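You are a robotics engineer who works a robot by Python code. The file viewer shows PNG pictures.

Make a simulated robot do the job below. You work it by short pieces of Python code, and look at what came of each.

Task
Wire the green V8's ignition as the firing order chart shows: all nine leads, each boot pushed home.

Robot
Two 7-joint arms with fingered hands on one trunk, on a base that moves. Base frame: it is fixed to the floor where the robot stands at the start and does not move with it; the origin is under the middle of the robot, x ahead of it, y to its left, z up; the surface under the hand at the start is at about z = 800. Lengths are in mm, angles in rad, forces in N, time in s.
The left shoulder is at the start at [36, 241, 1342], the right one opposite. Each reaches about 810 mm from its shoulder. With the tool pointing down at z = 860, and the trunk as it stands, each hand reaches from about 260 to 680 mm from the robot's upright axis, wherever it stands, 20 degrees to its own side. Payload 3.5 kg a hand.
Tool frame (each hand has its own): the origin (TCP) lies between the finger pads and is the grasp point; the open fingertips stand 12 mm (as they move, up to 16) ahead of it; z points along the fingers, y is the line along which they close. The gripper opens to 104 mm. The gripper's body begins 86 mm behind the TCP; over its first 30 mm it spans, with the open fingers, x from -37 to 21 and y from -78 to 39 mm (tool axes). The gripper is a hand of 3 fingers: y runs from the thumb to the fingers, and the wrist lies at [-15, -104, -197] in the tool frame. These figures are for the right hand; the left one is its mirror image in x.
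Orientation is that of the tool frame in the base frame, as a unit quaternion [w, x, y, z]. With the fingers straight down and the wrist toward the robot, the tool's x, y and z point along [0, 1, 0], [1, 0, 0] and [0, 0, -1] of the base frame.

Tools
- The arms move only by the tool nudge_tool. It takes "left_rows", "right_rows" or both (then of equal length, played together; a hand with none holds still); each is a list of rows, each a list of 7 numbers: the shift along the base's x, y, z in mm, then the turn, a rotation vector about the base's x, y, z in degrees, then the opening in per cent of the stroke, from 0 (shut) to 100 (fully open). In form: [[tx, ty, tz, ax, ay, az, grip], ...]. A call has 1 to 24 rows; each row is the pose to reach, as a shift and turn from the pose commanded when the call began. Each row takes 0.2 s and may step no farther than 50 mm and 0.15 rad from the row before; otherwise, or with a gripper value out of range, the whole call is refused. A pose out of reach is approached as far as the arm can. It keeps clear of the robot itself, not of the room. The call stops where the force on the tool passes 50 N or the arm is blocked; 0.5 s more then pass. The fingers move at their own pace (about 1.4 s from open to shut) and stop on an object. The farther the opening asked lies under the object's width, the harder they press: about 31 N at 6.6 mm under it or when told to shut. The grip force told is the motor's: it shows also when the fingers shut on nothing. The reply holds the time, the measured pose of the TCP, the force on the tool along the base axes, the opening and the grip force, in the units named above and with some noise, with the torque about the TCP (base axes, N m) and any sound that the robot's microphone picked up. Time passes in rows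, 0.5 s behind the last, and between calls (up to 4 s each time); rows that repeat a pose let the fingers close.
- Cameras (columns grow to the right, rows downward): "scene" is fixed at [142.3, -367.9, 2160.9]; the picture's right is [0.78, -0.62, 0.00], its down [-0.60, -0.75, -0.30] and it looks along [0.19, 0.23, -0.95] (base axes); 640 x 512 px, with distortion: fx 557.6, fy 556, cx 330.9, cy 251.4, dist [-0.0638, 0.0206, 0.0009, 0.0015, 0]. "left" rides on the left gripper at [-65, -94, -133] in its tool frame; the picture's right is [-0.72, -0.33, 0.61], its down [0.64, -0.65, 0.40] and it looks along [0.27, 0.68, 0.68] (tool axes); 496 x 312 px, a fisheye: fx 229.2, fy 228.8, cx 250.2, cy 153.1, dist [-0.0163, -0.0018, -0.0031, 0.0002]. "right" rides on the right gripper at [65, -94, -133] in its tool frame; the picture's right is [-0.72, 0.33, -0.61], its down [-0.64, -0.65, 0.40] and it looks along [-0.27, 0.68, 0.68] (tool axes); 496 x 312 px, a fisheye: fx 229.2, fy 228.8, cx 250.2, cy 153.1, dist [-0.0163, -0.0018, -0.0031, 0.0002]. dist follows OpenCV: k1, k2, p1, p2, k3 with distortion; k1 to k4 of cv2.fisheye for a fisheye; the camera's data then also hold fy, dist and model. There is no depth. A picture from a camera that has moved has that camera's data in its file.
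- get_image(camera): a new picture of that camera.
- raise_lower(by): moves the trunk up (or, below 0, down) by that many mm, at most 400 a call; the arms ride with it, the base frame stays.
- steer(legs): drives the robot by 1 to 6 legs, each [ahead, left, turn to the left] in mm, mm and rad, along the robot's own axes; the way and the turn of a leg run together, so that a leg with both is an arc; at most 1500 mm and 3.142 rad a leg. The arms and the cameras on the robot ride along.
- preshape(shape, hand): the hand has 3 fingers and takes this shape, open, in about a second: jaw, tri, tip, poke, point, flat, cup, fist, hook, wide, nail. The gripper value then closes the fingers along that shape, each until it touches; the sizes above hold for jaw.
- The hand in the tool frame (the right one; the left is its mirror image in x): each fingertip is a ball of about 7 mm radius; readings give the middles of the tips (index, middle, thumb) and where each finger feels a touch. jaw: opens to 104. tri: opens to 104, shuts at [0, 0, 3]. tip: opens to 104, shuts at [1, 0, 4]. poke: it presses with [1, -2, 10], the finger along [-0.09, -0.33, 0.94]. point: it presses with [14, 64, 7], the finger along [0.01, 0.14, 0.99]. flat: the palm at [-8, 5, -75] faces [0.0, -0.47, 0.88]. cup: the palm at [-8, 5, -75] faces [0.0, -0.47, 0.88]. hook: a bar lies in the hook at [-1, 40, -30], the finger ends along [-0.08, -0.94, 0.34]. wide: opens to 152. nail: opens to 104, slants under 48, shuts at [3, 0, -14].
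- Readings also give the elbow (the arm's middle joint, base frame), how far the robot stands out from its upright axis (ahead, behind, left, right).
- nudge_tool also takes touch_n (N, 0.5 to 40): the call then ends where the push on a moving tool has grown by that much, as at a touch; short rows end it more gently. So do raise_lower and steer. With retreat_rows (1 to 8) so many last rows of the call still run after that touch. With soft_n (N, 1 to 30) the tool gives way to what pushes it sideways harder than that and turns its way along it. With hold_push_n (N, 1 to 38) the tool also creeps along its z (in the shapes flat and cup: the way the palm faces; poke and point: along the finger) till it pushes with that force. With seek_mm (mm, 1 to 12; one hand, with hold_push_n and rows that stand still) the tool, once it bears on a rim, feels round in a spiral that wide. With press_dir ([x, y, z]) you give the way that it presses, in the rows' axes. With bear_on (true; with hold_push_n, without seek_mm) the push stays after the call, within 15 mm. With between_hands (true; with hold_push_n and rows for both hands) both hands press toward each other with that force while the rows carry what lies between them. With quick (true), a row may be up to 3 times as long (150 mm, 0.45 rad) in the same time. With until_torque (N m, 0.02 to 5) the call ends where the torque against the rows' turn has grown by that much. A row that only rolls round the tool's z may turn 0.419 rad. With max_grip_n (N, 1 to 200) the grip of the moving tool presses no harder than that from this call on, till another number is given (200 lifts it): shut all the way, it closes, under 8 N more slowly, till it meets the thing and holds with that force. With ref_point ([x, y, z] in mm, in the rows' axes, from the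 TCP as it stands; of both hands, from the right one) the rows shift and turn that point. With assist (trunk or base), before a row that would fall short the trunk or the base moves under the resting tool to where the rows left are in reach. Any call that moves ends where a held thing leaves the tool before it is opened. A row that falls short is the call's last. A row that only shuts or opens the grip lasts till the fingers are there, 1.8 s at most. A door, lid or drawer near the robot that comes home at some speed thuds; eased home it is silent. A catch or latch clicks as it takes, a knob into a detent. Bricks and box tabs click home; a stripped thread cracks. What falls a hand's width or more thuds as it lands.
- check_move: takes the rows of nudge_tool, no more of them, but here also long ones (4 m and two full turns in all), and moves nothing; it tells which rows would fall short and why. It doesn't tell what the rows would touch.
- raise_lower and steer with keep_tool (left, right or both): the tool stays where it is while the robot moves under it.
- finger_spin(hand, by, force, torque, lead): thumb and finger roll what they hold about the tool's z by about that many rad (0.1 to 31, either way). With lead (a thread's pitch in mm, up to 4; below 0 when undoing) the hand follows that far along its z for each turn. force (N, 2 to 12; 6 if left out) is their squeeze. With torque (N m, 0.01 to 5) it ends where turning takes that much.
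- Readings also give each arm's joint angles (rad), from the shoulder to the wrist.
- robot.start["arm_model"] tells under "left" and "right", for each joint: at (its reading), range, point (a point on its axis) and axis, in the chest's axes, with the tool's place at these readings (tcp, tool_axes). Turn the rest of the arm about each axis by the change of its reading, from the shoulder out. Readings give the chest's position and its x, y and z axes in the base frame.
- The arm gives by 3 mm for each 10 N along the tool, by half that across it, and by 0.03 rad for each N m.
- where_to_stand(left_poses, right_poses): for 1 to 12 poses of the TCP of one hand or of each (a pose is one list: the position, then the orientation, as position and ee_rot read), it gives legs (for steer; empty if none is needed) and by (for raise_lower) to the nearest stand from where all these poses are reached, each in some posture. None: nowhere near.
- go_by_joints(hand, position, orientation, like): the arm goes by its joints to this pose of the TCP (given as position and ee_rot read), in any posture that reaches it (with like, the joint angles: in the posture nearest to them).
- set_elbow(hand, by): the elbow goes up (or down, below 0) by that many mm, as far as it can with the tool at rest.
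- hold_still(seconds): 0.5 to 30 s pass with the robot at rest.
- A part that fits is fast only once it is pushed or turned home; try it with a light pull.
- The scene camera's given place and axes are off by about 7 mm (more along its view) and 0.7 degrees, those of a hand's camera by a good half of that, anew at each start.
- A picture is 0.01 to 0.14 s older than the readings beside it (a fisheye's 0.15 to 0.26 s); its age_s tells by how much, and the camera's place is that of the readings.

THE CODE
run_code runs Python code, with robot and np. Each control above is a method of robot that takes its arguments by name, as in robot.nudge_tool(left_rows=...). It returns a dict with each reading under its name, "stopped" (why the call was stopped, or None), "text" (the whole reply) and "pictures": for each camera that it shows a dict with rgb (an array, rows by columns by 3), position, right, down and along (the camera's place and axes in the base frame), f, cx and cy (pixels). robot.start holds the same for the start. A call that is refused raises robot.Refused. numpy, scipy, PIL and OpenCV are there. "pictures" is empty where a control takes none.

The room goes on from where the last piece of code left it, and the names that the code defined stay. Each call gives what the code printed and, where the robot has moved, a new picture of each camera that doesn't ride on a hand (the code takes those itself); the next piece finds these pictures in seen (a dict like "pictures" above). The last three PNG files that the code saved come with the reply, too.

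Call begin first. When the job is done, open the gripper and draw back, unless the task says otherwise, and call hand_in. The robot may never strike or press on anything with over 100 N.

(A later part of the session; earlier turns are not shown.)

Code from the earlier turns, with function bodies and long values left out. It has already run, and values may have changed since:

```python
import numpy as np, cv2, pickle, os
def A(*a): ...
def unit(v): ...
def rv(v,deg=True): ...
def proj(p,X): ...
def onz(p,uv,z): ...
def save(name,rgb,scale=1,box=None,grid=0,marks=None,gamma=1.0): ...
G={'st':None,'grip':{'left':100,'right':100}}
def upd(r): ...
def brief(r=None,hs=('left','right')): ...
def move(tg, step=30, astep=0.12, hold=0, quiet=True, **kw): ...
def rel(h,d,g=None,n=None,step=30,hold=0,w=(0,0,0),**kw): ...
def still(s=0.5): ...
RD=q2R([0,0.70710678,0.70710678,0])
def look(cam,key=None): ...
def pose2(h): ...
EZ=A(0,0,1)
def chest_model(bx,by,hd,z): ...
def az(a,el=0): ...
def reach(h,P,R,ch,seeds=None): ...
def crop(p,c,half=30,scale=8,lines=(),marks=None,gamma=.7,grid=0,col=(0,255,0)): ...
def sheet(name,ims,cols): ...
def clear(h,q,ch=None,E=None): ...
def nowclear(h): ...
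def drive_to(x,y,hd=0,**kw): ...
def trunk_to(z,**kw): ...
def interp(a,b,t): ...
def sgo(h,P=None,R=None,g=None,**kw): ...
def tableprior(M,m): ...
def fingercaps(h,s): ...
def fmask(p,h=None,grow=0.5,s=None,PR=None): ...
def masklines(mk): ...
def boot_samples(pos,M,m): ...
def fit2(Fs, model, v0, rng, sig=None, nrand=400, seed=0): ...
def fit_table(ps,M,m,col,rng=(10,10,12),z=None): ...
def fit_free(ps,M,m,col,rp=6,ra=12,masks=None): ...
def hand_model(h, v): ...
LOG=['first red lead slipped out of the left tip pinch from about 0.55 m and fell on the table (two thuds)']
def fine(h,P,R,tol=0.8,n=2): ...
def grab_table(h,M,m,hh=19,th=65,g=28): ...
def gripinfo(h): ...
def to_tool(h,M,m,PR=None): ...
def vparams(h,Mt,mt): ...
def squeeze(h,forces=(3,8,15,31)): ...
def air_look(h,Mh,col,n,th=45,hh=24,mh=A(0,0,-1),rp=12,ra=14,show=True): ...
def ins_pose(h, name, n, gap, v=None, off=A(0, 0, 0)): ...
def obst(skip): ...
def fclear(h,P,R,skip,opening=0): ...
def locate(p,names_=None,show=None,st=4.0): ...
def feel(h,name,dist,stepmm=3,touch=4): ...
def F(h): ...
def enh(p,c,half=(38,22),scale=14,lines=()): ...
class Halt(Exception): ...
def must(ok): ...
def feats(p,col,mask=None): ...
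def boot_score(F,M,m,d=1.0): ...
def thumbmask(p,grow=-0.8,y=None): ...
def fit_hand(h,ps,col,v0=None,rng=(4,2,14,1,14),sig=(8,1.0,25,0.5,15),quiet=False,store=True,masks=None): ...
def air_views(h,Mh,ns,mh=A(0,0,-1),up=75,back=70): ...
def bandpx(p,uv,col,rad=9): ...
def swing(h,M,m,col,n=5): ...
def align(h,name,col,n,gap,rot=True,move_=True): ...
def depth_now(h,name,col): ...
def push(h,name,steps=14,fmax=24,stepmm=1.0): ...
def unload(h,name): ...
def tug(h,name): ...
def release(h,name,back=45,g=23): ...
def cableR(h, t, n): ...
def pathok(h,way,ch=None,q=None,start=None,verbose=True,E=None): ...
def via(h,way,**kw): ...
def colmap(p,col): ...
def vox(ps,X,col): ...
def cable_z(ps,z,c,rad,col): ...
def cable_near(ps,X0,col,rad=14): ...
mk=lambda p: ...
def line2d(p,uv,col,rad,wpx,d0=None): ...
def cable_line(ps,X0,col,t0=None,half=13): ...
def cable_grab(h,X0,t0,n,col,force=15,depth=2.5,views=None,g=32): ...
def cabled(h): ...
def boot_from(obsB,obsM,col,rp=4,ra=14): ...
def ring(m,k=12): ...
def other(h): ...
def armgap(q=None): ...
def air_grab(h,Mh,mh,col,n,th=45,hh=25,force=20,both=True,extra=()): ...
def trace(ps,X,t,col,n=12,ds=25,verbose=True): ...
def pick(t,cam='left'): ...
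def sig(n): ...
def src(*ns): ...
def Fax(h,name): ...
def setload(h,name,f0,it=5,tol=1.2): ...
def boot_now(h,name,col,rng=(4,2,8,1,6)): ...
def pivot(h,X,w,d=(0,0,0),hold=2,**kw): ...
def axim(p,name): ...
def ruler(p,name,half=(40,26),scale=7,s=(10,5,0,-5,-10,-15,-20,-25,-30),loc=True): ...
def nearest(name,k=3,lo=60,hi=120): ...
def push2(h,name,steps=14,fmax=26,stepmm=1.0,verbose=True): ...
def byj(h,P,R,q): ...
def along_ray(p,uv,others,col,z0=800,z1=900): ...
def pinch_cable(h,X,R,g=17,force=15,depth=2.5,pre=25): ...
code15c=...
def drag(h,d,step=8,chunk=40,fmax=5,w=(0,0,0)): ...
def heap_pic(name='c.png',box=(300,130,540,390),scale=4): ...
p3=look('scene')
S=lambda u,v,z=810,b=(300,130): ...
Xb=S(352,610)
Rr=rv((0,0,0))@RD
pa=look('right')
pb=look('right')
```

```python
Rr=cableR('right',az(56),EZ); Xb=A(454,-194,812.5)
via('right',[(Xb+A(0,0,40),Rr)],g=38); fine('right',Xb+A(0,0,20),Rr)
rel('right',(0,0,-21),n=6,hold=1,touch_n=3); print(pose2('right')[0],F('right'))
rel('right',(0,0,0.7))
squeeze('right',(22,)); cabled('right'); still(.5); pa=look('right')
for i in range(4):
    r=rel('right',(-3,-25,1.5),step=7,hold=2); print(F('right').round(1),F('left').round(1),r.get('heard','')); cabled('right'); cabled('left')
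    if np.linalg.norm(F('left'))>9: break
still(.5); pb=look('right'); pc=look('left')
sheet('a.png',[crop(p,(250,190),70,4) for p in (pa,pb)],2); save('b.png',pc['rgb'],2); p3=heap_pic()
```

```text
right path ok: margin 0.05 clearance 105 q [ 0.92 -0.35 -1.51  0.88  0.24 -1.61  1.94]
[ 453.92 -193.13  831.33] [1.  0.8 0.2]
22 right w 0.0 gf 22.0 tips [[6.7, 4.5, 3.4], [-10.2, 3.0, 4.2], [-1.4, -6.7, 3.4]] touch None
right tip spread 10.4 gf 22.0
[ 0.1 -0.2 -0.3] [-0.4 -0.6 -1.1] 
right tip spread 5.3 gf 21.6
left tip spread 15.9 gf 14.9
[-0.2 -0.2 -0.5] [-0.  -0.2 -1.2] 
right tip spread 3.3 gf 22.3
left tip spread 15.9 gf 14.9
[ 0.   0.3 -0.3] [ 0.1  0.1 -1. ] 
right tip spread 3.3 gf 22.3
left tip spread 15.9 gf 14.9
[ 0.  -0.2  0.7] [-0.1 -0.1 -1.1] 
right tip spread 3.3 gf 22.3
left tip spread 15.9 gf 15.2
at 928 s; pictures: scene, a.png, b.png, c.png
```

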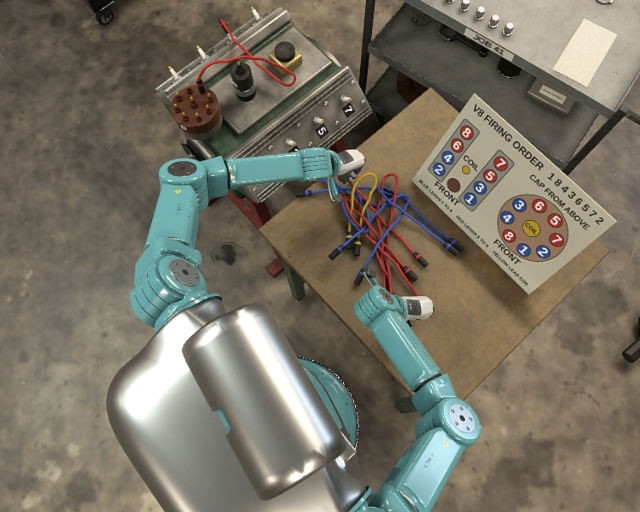

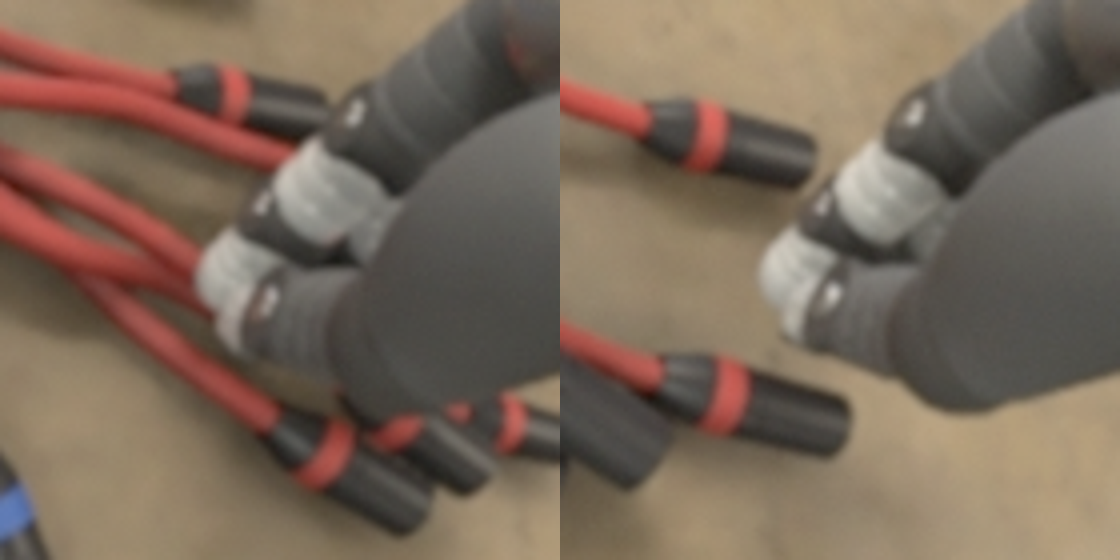

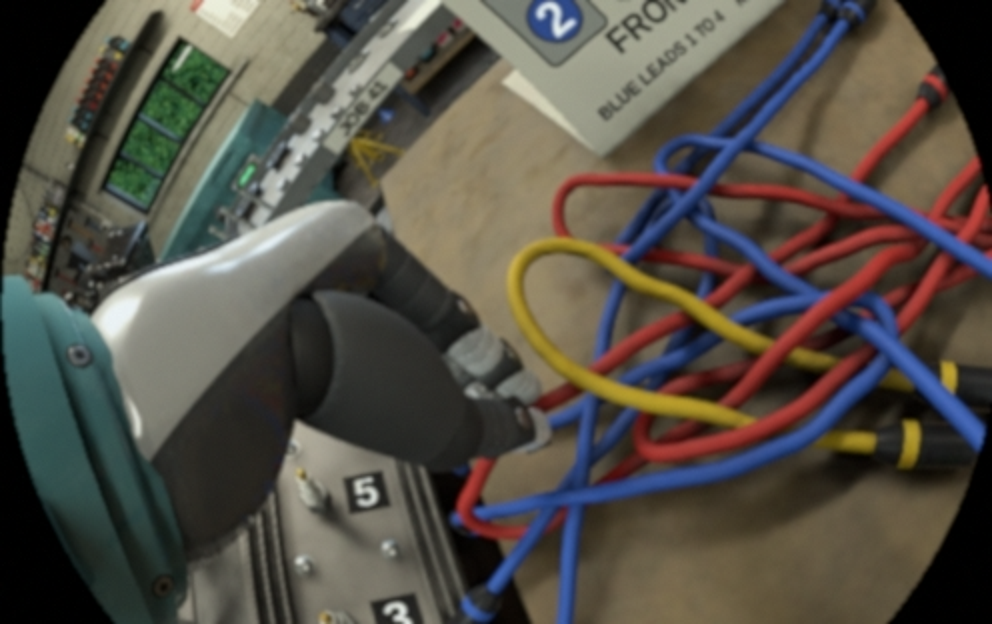

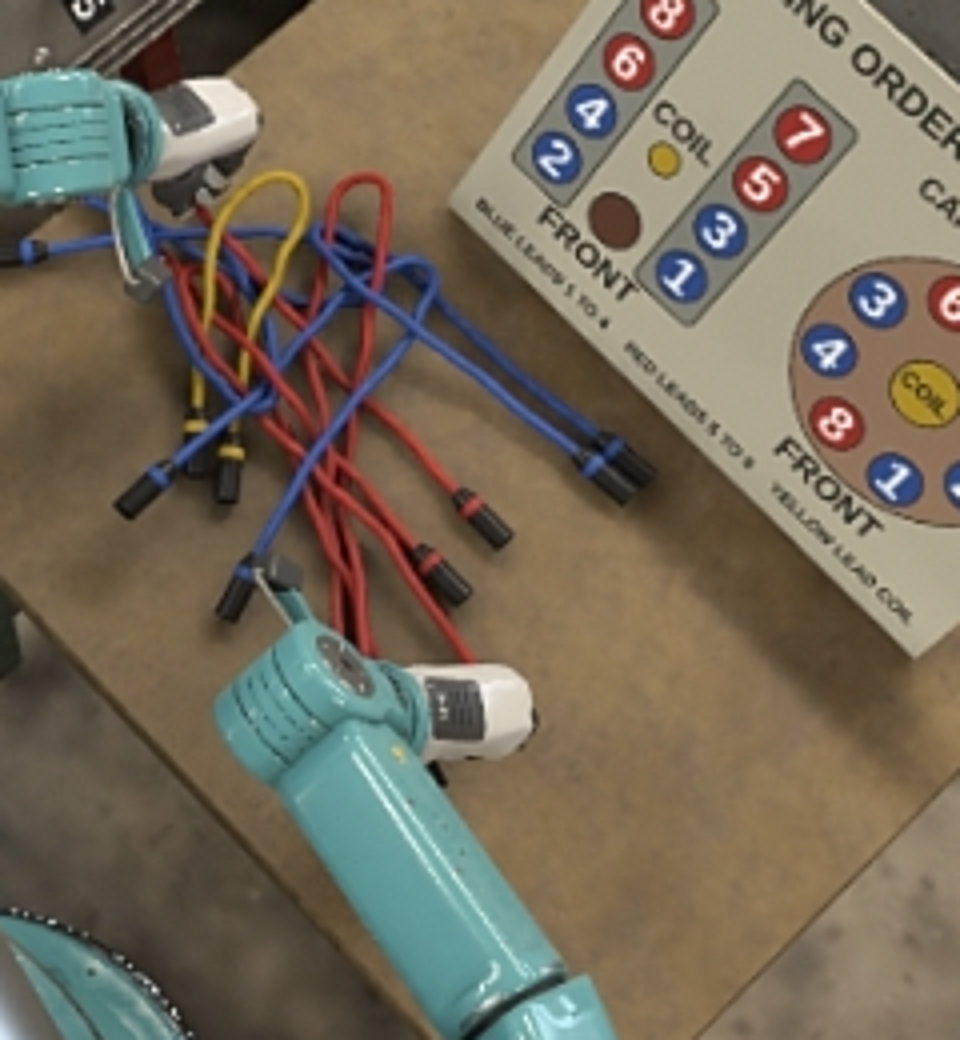

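```python
rel('right',(0,0,60),g=38,max_grip_n=200)
for by,zt in ((-295,1230),(-220,1230),(-180,1230),(-180,1180)):
    ch=chest_model(14,by,0,zt); a=reach('right',Xb,Rr,ch); b=reach('left',*pose2('left'),ch); c=reach('left',A(520,250,1000),pose2('left')[1],ch)
    print(by,zt,[None if r is None else (round(r[1],2),min(clear(h,r[0],ch).values())) for h,r in (('right',a),('left',b),('left',c))])
trunk_to(1230,keep_tool='both'); drive_to(14,-200,keep_tool='both'); brief(); print(nowclear('left'))
```

```text
-295 1230 [(np.float64(0.07), 65), (np.float64(0.79), 113), (np.float64(1.02), 191)]
-220 1230 [(np.float64(0.17), 65), (np.float64(0.71), 113), (np.float64(0.77), 191)]
-180 1230 [(np.float64(0.25), 65), (np.float64(0.69), 113), (np.float64(0.66), 191)]
-180 1180 [(np.float64(0.15), 65), (np.float64(0.54), 102), (np.float64(0.6), 174)]
L [542.7  67.4 860.9] F [-0.1, -0.3, -1.5] T [-0.06, 0.0, -0.03] w 0.0 gf 15.3 q [0.775, 0.824, -0.925, 1.791, 0.51, -1.166, 0.895]
R [ 441.1 -291.9  899.3] F [0.3, 0.3, 0.0] T [0.01, -0.02, 0.01] w 39.4 gf 0.1 q [1.208, 0.398, -1.552, 2.023, 0.555, -1.974, 2.089]
  t 934.8 stopped None base [10.3, -199.2, 0.01] chest [52.7, -198.5, 1230.9] {'left_mean force': [-0.17, -0.55, -0.83], 'right_mean force': [0.26, -0.15, -0.09]}
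{'upper': 150, 'fore': 154, 'wrist': 153, 'cam': 172, 'palm': 113}
at 935 s; pictures: scene
```

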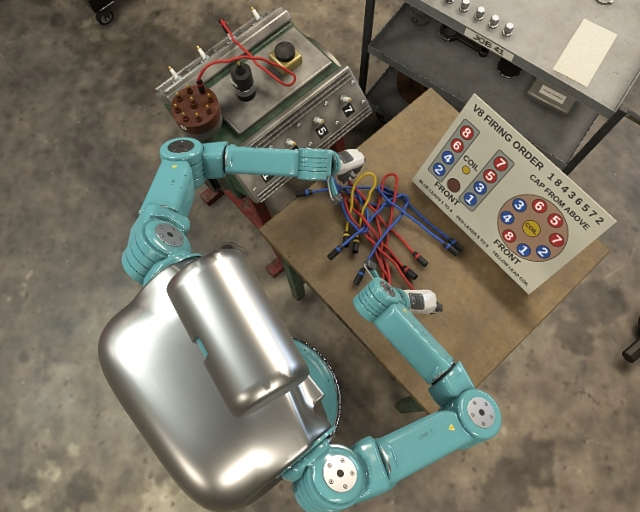

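```python
Rr=cableR('right',az(70),EZ); Xb=A(453,-195,812.5)
via('right',[(Xb+A(0,0,50),Rr),(Xb+A(0,0,22),Rr)],g=38); fine('right',Xb+A(0,0,22),Rr); still(.5); p0=look('right')
rel('right',(0,0,-23),n=6,hold=1,touch_n=3); print(pose2('right')[0],F('right'))
assert pose2('right')[0][2]<817
rel('right',(0,0,0.7))
squeeze('right',(22,)); cabled('right'); still(.5); pa=look('right')
sheet('a.png',[crop(p,(250,190),70,4) for p in (p0,pa)],2)
```

```text
right path ok: margin 0.15 clearance 87 q [ 1.19  0.14 -1.71  1.68  0.47 -1.7   1.98]
  off right 4.7 mm 0.2 deg
[ 452.25 -195.06  811.93] [-0.2 -0.2  2.7]
22 right w 0.8 gf 10.9 tips [[6.3, 9.4, 5.2], [-10.7, 4.4, 5.3], [-1.2, -17.5, 4.6]] touch [None, [-6.8, 2.8, 13.6], None]
right tip spread 24.4 gf 10.9
at 945 s; pictures: scene, a.png
```

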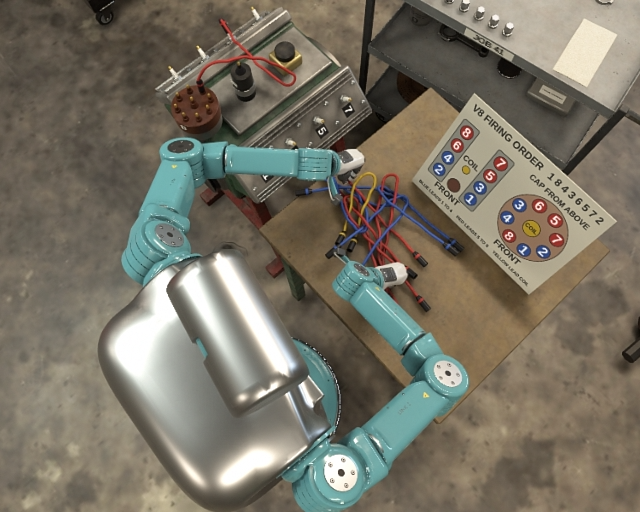

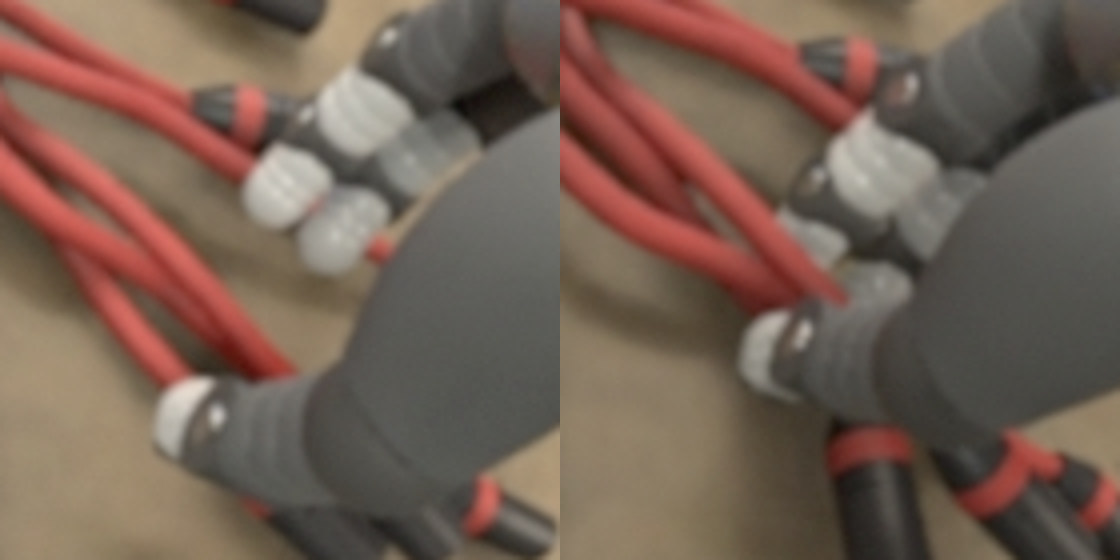

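```python
rel('right',(0,0,3),hold=1); squeeze('right',(25,)); cabled('right')
for i in range(5):
    r=rel('right',(-2,-25,0.5),step=7,hold=2); print(F('right').round(1),F('left').round(1),r.get('heard','')); cabled('right'); cabled('left')
    if np.linalg.norm(F('left'))>9: break
still(.5); pb=look('right'); pc=look('left')
save('a.png',pb['rgb'],2); save('b.png',pc['rgb'],2); p3=heap_pic()
```

```text
25 right w 0.0 gf 24.8 tips [[6.3, 4.8, 3.5], [-13.0, 2.1, 3.6], [0.3, -11.6, 3.8]] touch None
right tip spread 15.1 gf 24.8
[1.1 2.6 0.6] [-0.3 -2.1 -0.9] 
right tip spread 15.1 gf 25.0
left tip spread 15.9 gf 14.9
[0.8 3.3 0.5] [-0.3 -2.  -1. ] 
right tip spread 15.1 gf 24.8
left tip spread 15.6 gf 15.0
[0.7 3.3 0.1] [-0.7 -1.9 -0.6] 
right tip spread 15.1 gf 25.1
left tip spread 13.5 gf 14.7
[ 0.6  4.4 -0.2] [-0.5 -2.8 -1. ] 
right tip spread 15.1 gf 24.6
left tip spread 14.0 gf 14.9
[0.6 4.6 0.1] [-0.6 -2.9 -0.8] 
right tip spread 15.1 gf 25.2
left tip spread 13.4 gf 14.9
at 960 s; pictures: scene, a.png, b.png, c.png
```

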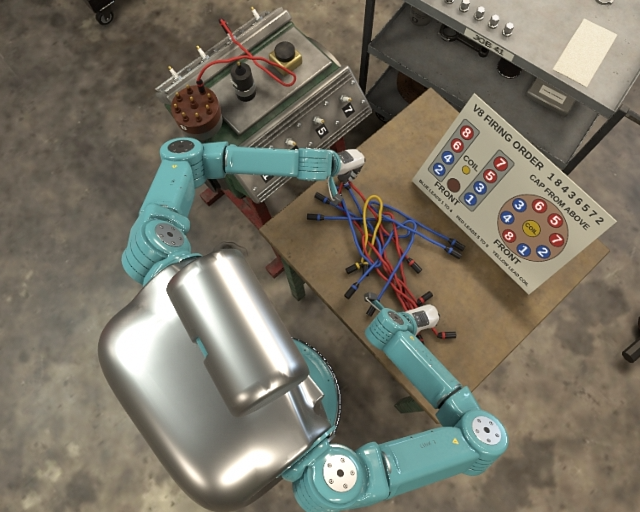

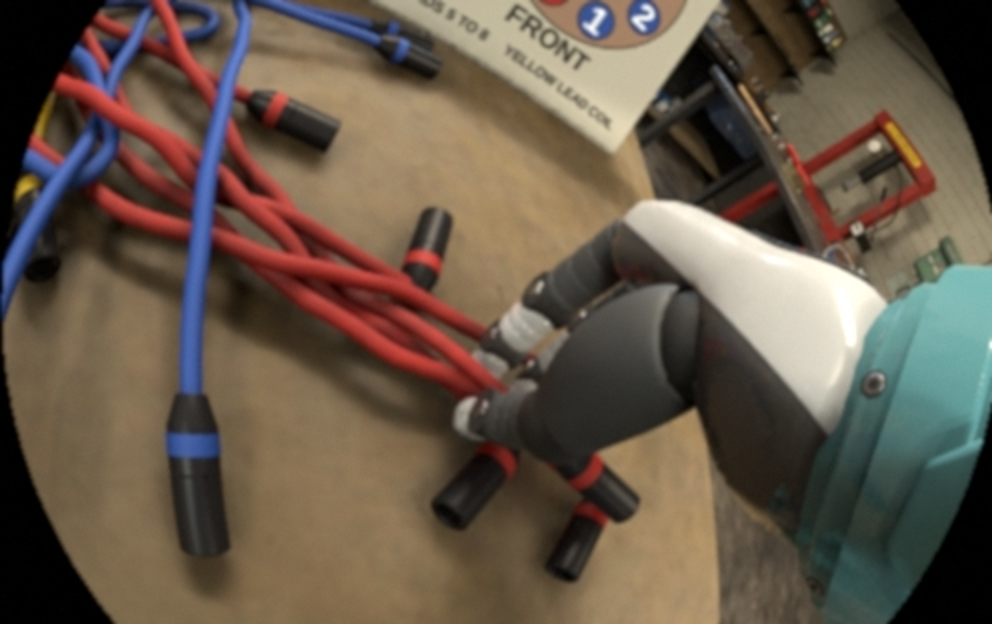

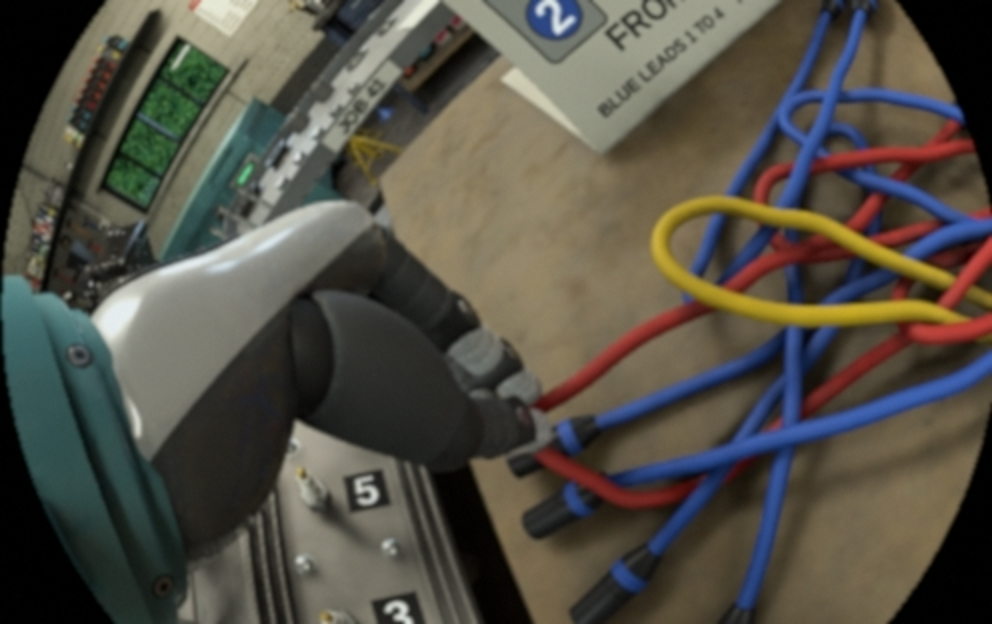

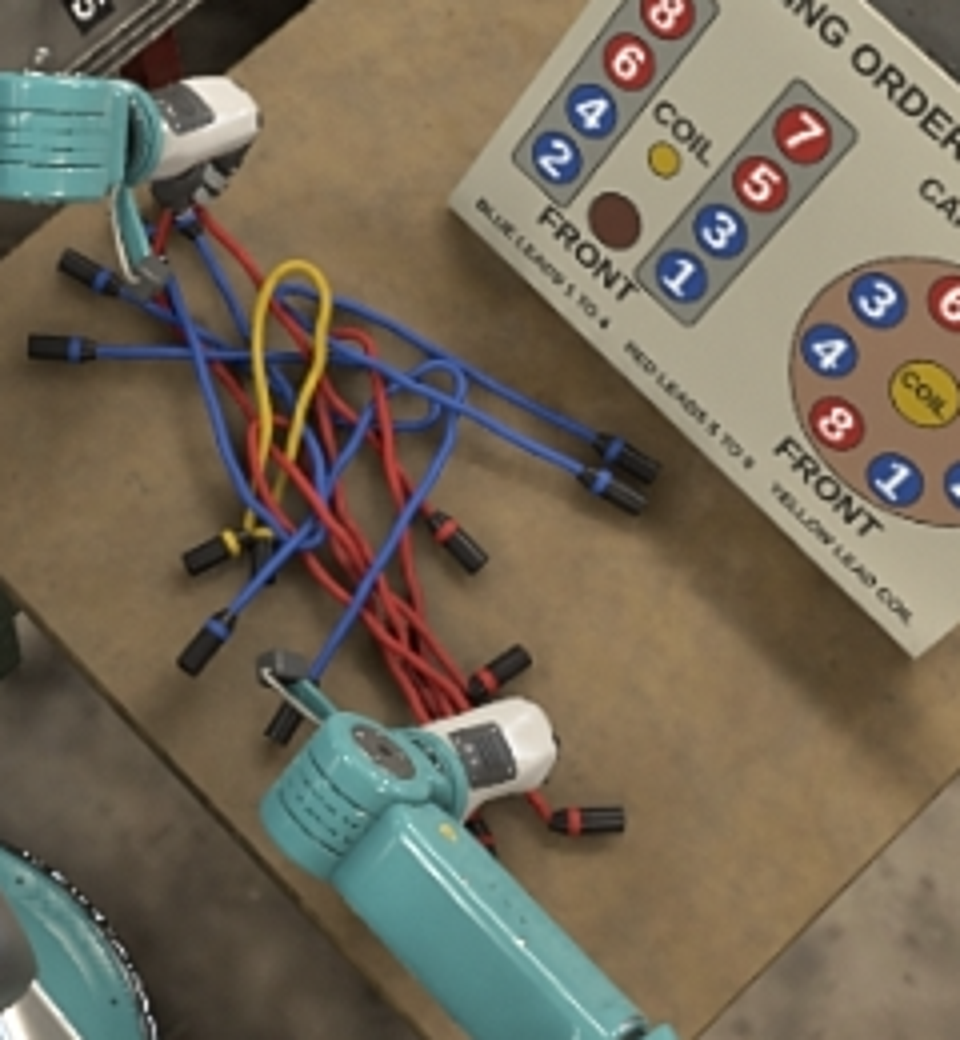

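```python
squeeze('left',(20,)); cabled('left')
for i in range(5):
    r=rel('left',(0,28,6),step=7,hold=2); print(pose2('left')[0].round(),F('right').round(1),F('left').round(1),r.get('heard',''),min(nowclear('left').values()),end=' '); cabled('left')
    if np.linalg.norm(F('left'))>8: break
still(.5); pb=look('right'); pc=look('left')
save('a.png',pb['rgb'],2); save('b.png',pc['rgb'],2); p3=heap_pic()
```

```text
20 left w 0.0 gf 19.9 tips [[-7.4, 3.2, 4.4], [11.3, -4.6, 0.6], [-1.4, -9.0, 4.1]] touch None
left tip spread 8.3 gf 19.9
[542.  95. 866.] [-0.3  1.4  0.4] [-0.2  0.  -0.2]  118 left tip spread 2.5 gf 20.5
[543. 123. 873.] [0.1 1.1 0.5] [-0.4  0.1 -0.1]  125 left tip spread 0.8 gf 20.2
[543. 153. 878.] [0.2 1.1 0.4] [0.3 0.7 0.3]  109 left tip spread -0.6 gf 20.2
[541. 180. 885.] [0.1 1.6 0.4] [-0.4  0.2  0.3]  100 left tip spread -0.6 gf 19.6
[544. 208. 892.] [0.2 1.4 0.4] [-0.2  0.5 -0.1]  99 left tip spread -0.6 gf 20.2
at 974 s; pictures: scene, a.png, b.png, c.png
```

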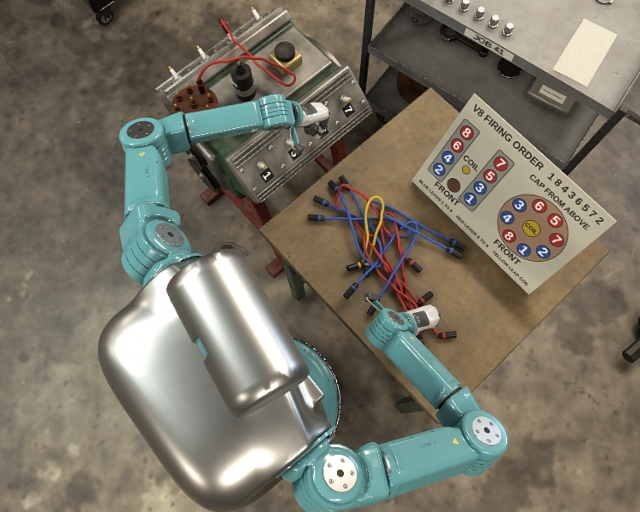

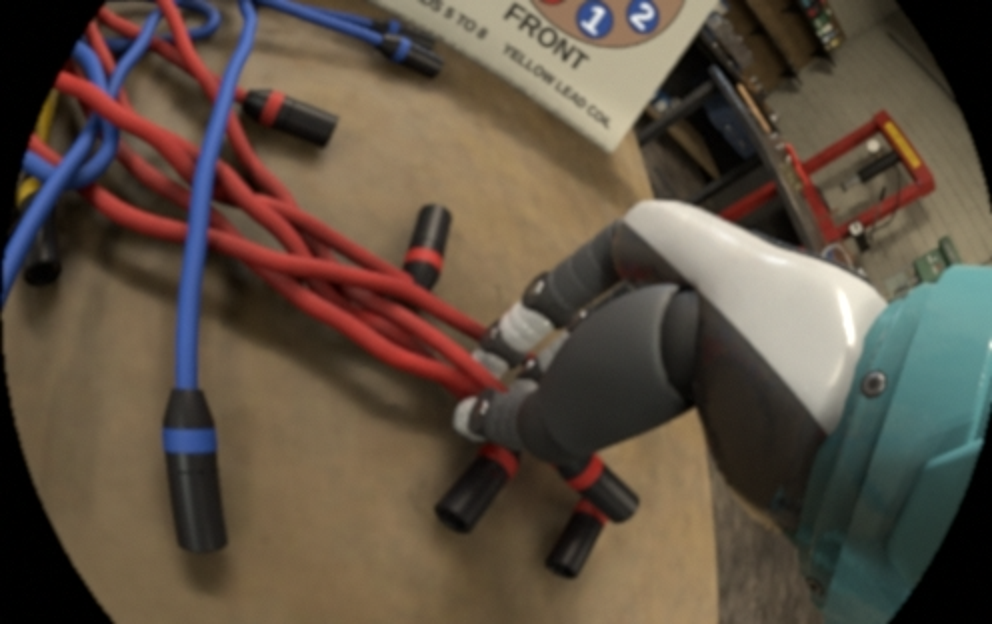

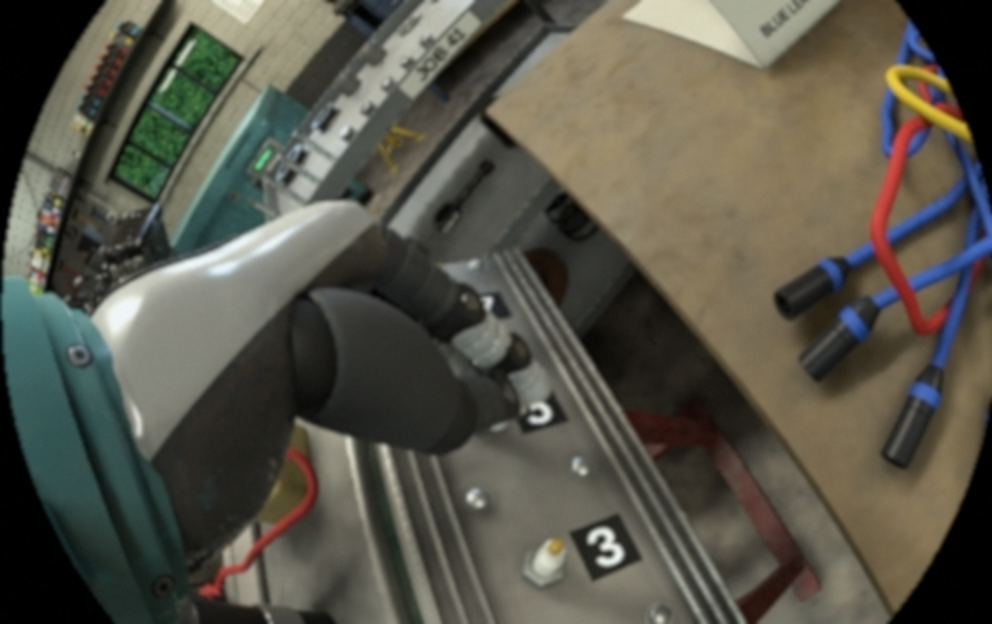

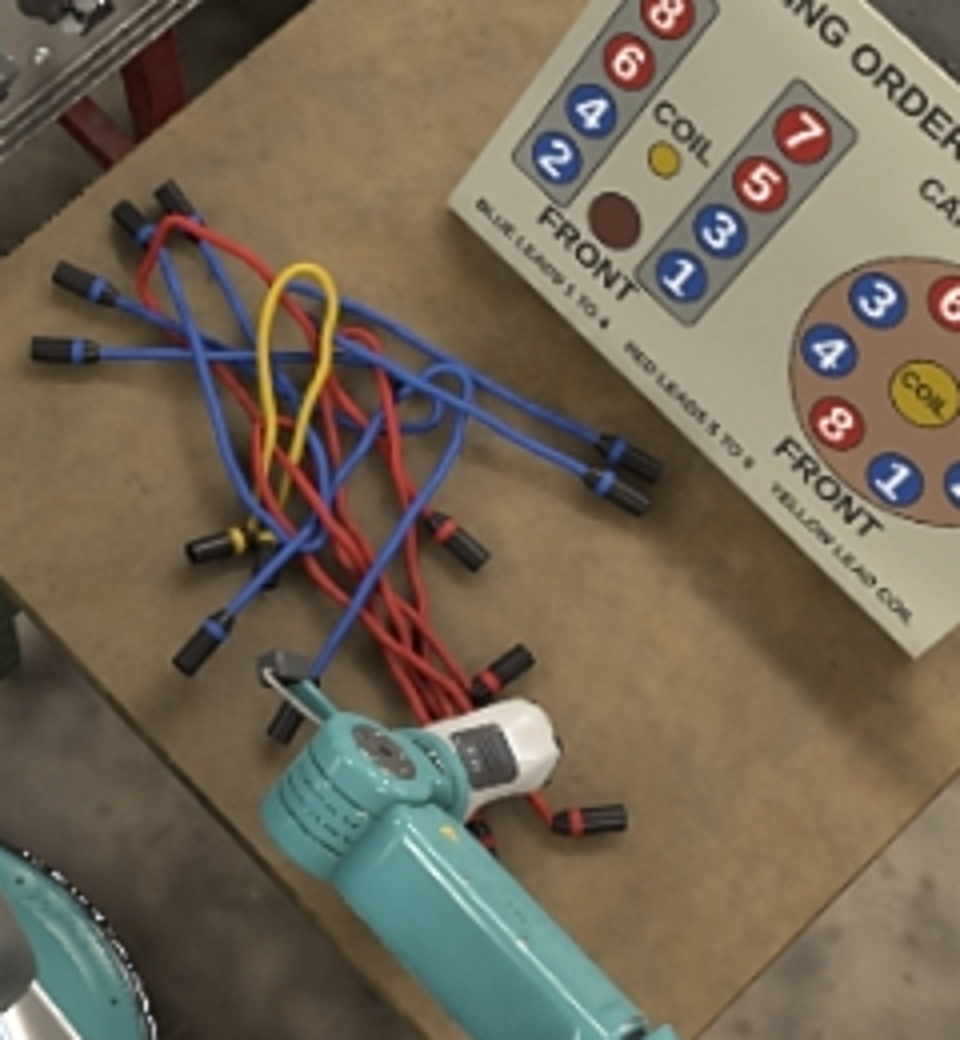

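```python
LOG.append('red lead slipped out of the left pinch while being drawn from the heap (stayed on the table); whole heap slid ~16 cm and back')
rel('left',(0,0,50),g=30,max_grip_n=200)
X0=onz(p3,A(300+180/4,130+218/4),850); print(X0)
Rv=rv((0,0,-60))@RD
via('left',[(X0+A(20,90,90),Rv)]); still(.5); pa=look('left')
via('left',[(X0+A(70,0,70),Rv)]); still(.5); pb=look('left')
save('a.png',pa['rgb'],2,marks=[proj(pa,X0)[0]]); save('b.png',pb['rgb'],2,marks=[proj(pb,X0)[0]])
for uv in [(145,300),(150,265),(162,232),(180,218),(205,228),(240,255),(275,285)]:
    print(uv,along_ray(p3,A(300+uv[0]/4-.5,130+uv[1]/4-.5),[pa,pb,pc],'r',795,890))
```

```text
[524.74  61.15 850.  ]
left path ok: margin 0.78 clearance 148 q [ 1.01  0.96 -0.81  1.34  1.67 -1.23 -0.91]
left path ok: margin 0.79 clearance 148 q [ 1.1   0.69 -0.89  1.19  1.51 -1.18 -0.81]
(145, 300) [array([482.1,  44.9, 810. ])]
(150, 265) [array([494.1,  55.2, 832. ])]
(162, 232) [array([507.8,  60.6, 856. ])]
(180, 218) [array([517.7,  55.4, 873.5])]
(205, 228) [array([524.6,  39.2, 877. ])]
(240, 255) [array([535.4,  16.4, 860. ])]
(275, 285) [array([547.7,  -6. , 834. ]), array([546.8,  -6.8, 837. ]), array([542.5, -10.6, 851. ])]
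at 984 s; pictures: scene, a.png, b.png
```

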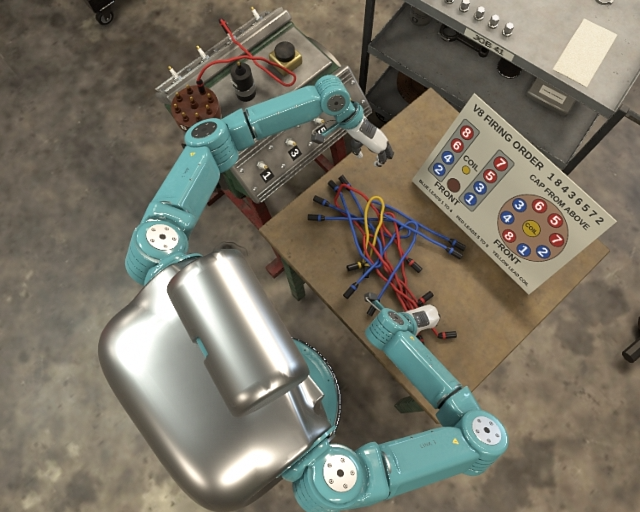

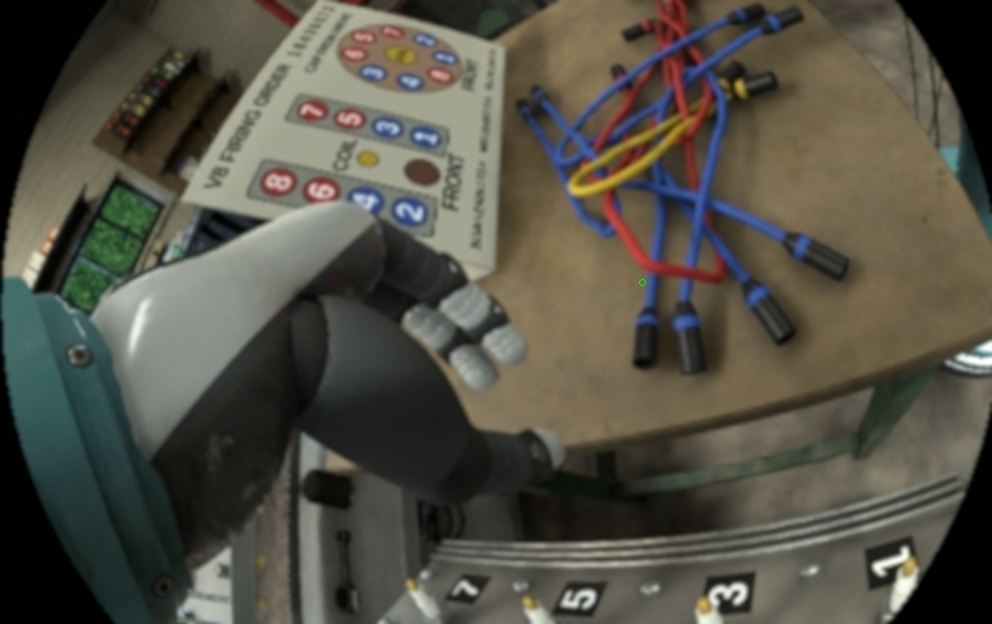

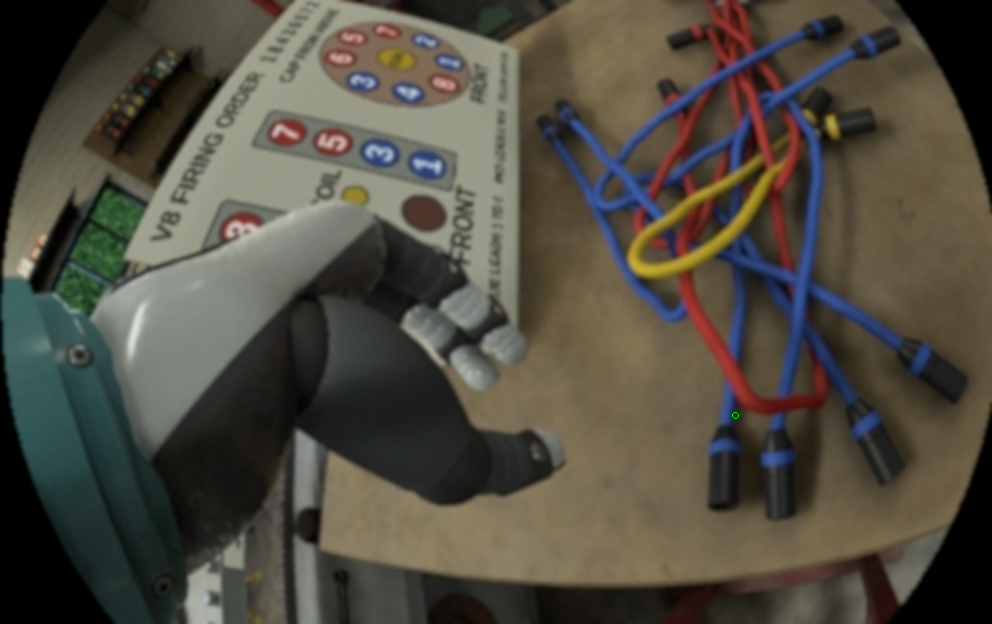

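```python
X=A(523,43,877); R=cableR('left',az(-65),EZ)
via('left',[(X+A(0,0,70),R),(X+A(0,0,25),R)],g=34); still(.5); pc=look('left')
X,t,info=cable_line([pa,pb,pc,p3],A(525,38,876),'r',unit(A(.42,-.87,-.25)),half=9); print(X,t,info)
code15d='''
def cage_cable(h,X,R,g=34,depth=-10,pre=30,force=25):
    sx=1 if h=='right' else -1
    P=X-R[:,2]*depth+R[:,0]*1.5*sx
    must(sgo(h,P-R[:,2]*pre,R,g=g)); fine(h,P-R[:,2]*pre,R)
    r=rel(h,P-pose2(h)[0],n=5,hold=1,touch_n=5); print('off aim',(pose2(h)[0]-P).round(1),F(h))
    still(.5); p4=look(h)
    squeeze(h,(force,)); cabled(h); still(.5); p5=look(h)
    sheet('a.png',[crop(p,proj(p,X)[0],55,5,marks=[proj(p,X)[0]]) for p in (p4,p5)],2)
'''
exec(code15d); open('lib15.py','a').write(code15d)
cage_cable('left',X+A(-1,3,0),R)
```

```text
left path ok: margin 0.34 clearance 154 q [ 1.02  0.78 -1.18  1.93  0.47 -1.56  1.45]
[525.76  37.21 867.18] [ 0.39 -0.91  0.12] {'sc': [1.0, 1.0, 0.99, 0.95], 'cond': 0.2, 'res': array([ 0. , -0.1, -0.1,  0.1])}
off aim [0.  0.2 1.5] [0.3 0.6 0.8]
25 left w 0.0 gf 25.3 tips [[-7.0, 3.8, 4.2], [11.6, 0.3, 3.8], [-1.0, -6.0, 3.7]] touch None
left tip spread 8.1 gf 25.3
at 998 s; pictures: scene, a.png
```

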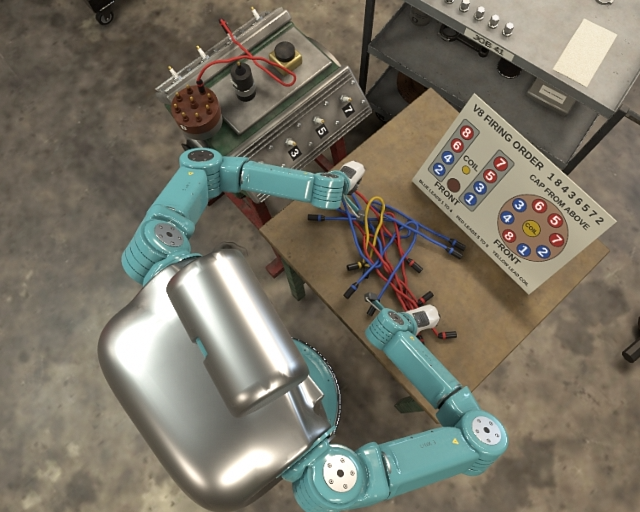

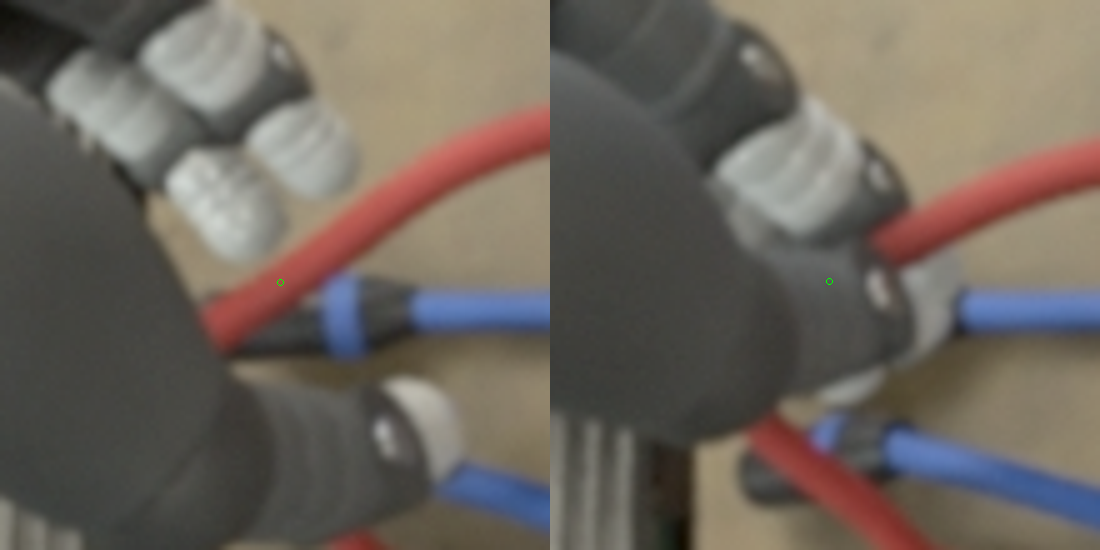

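```python
P0,R0=pose2('left')
print(pathok('left',[(P0+A(0,150,90),rv((-30,0,0))@R0),(P0+A(-20,280,220),rv((-30,0,0))@R0)]))
for i in range(6):
    r=rel('left',(0,25,15),w=(-5,0,0),step=7,hold=2); print(pose2('left')[0].round(),F('right').round(1),F('left').round(1),r.get('heard',''),min(nowclear('left').values()),end=' '); cabled('left')
    if np.linalg.norm(F('left'))>9: break
still(.5); pb=look('right'); pc=look('left')
save('a.png',pb['rgb'],2); save('b.png',pc['rgb'],2); p3=heap_pic()
```

```text
left path ok: margin 0.62 clearance 128 q [ 0.94  1.36 -0.54  1.37  1.61 -1.28  0.49]
(array([ 0.94,  1.36, -0.54,  1.37,  1.61, -1.28,  0.49]), np.float64(0.6228659387131621), 128)
[525.  64. 874.] [ 0.4  2.4 -0.8] [-0.1 -2.7 -1.6]  124 left tip spread 0.1 gf 25.1
[524.  87. 886.] [ 0.9  3.  -0.2] [-0.4 -3.2 -2. ]  134 left tip spread 0.1 gf 24.9
[526. 113. 903.] [ 0.4  4.3 -0.1] [-0.6 -4.  -2.4]  131 left tip spread 0.1 gf 25.0
[526. 140. 918.] [ 0.5  3.3 -0.2] [-0.2 -3.3 -1.9]  126 left tip spread 0.1 gf 24.9
[524. 164. 933.] [ 0.8  4.  -0.8] [-0.2 -4.4 -2.3]  129 left tip spread 0.1 gf 24.8
[525. 190. 948.] [0.5 2.9 0.3] [-0.4 -3.7 -2.2]  136 left tip spread 0.1 gf 24.6
at 1009 s; pictures: scene, a.png, b.png, c.png
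```

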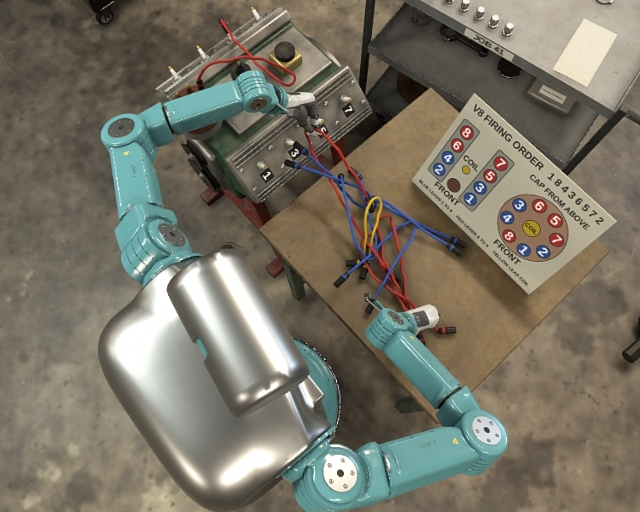

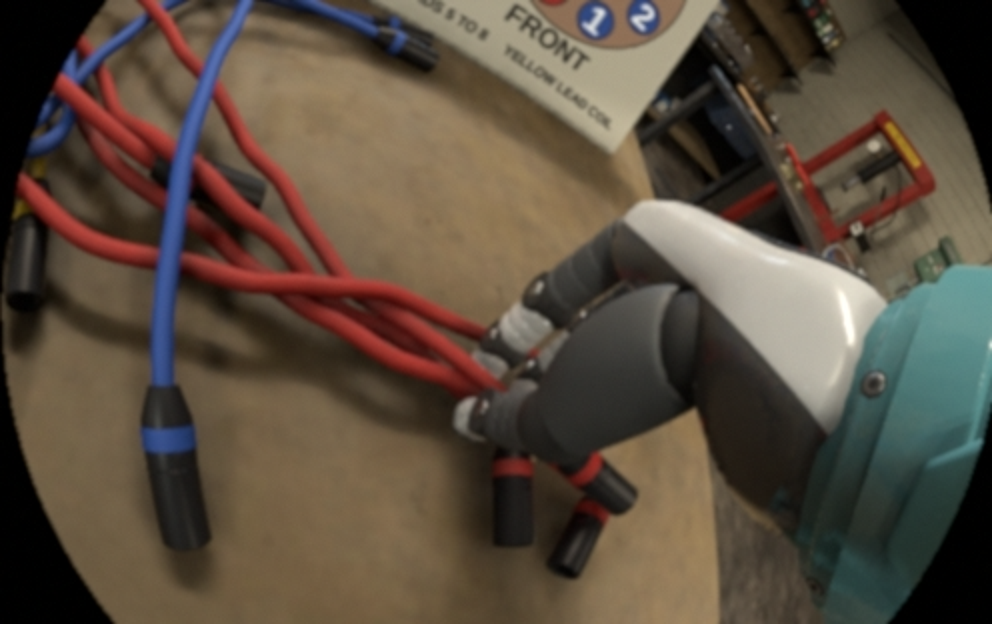

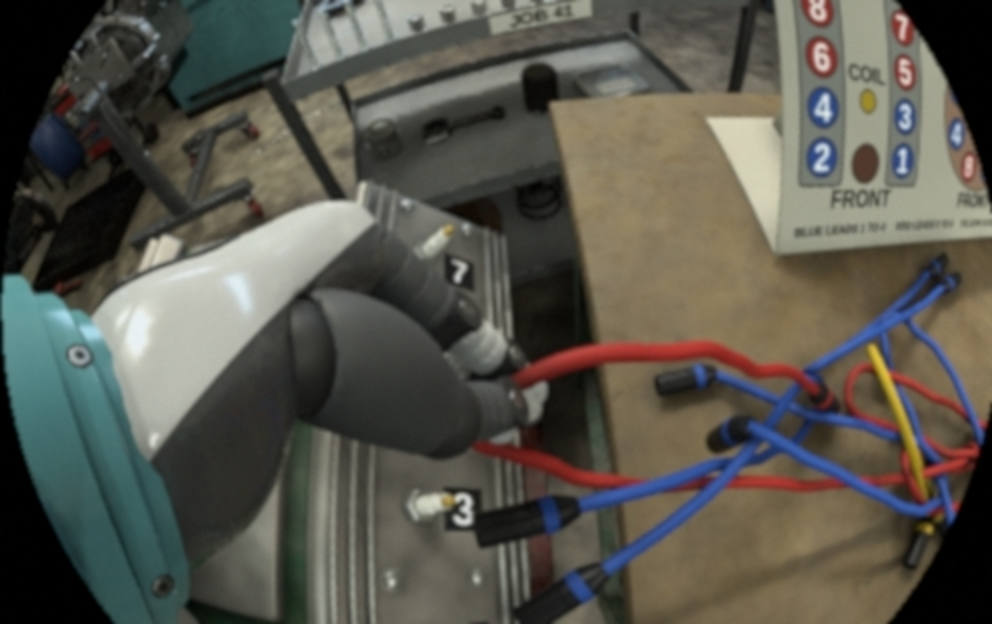

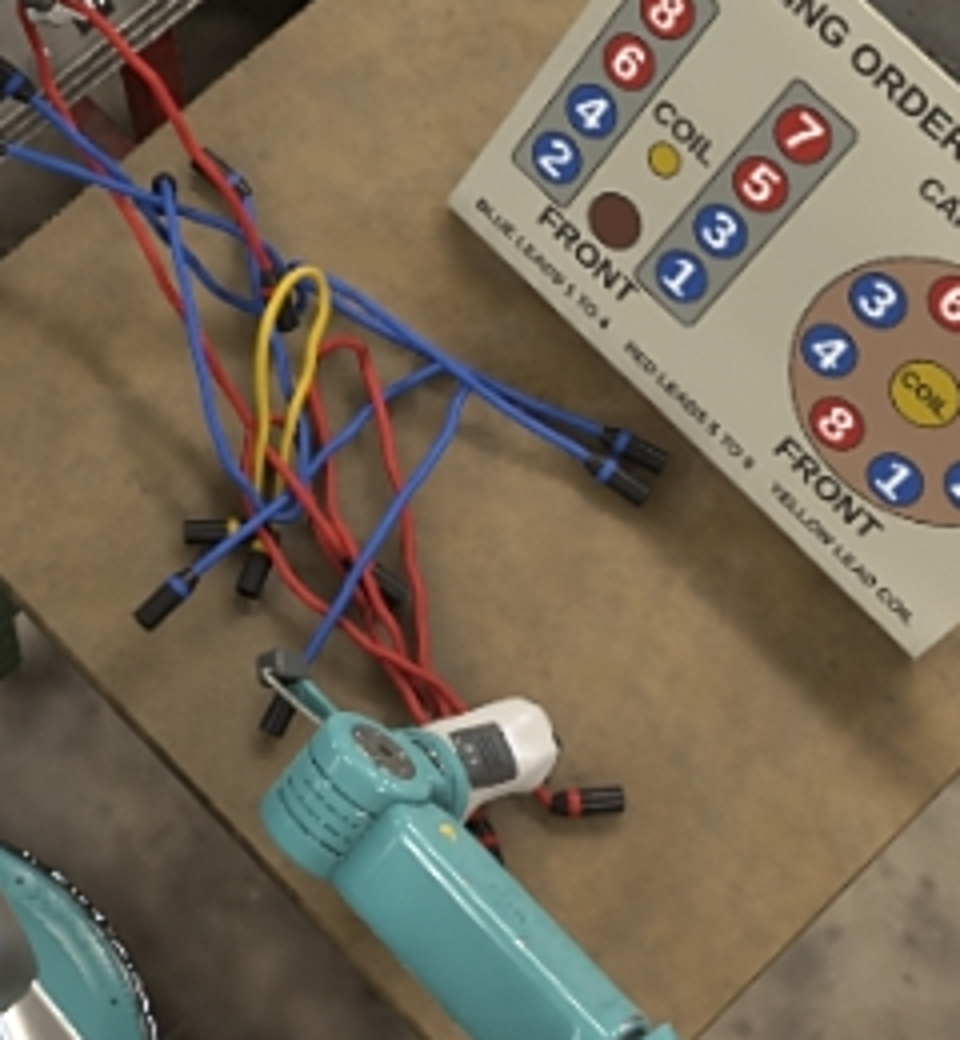

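```python
P0,R0=pose2('left')
R1=rv((0,0,-45))@rv((0,-15,0))@RD
way=[(A(525,140,1090),interp((P0,R0),(P0,R1),.5)[1]),(A(520,60,1210),R1)]
print(pathok('left',way))
def pull(h,P,R,chunk=30,fmax=9,step=7):
    P0,R0=pose2(h); n=int(np.ceil(np.linalg.norm(P-P0)/chunk))
    for i in range(n):
        Pi,Ri=interp((P0,R0),(P,R),(i+1)/n); r=move({h:(Pi,Ri,None)},step=step,hold=2)
        ft=A(r[h+'_fingertips']); sp=(ft[0,1]+ft[1,1])/2-ft[2,1]
        print(pose2(h)[0].round(),F(h).round(1),F(other(h)).round(1),'sp %.1f'%sp,r.get('heard',''),min(nowclear(h).values()))
        if r['stopped'] or np.linalg.norm(F(h))>fmax or min(nowclear(h).values())<15: return False
    return True
pull('left',*way[0])
still(.5); pb=look('right'); pc=look('left')
save('b.png',pc['rgb'],2); p3=heap_pic(box=(260,100,500,360))
```

```text
left path ok: margin 0.66 clearance 168 q [ 1.37  1.02 -0.63  1.8   1.63 -1.35 -0.08]
(array([ 1.37,  1.02, -0.63,  1.8 ,  1.63, -1.35, -0.08]), np.float64(0.6554509332547414), 168)
[525. 180. 972.] [-0.  -3.2 -2.2] [-0.1  3.4 -0.5] sp 0.1  161
[524. 174. 994.] [-0.5 -3.6 -2.8] [0.5 3.5 0.2] sp 0.1  174
[ 524.  164. 1019.] [-0.1 -3.3 -3.2] [0.7 3.2 0.2] sp 0.1  185
[ 525.  158. 1042.] [-0.6 -1.5 -2.1] [ 0.5  1.5 -0.1] sp 0.1  193
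[ 524.  147. 1067.] [-0.3 -1.  -1.8] [ 0.3  0.9 -0.3] sp 0.1 thud, thud 199
  off left 4.1 mm 0.1 deg
[ 525.  142. 1093.] [ 0.1 -0.4 -1.2] [ 0.5  0.4 -0.4] sp 1.5 thud 198
at 1021 s; pictures: scene, b.png, c.png
```

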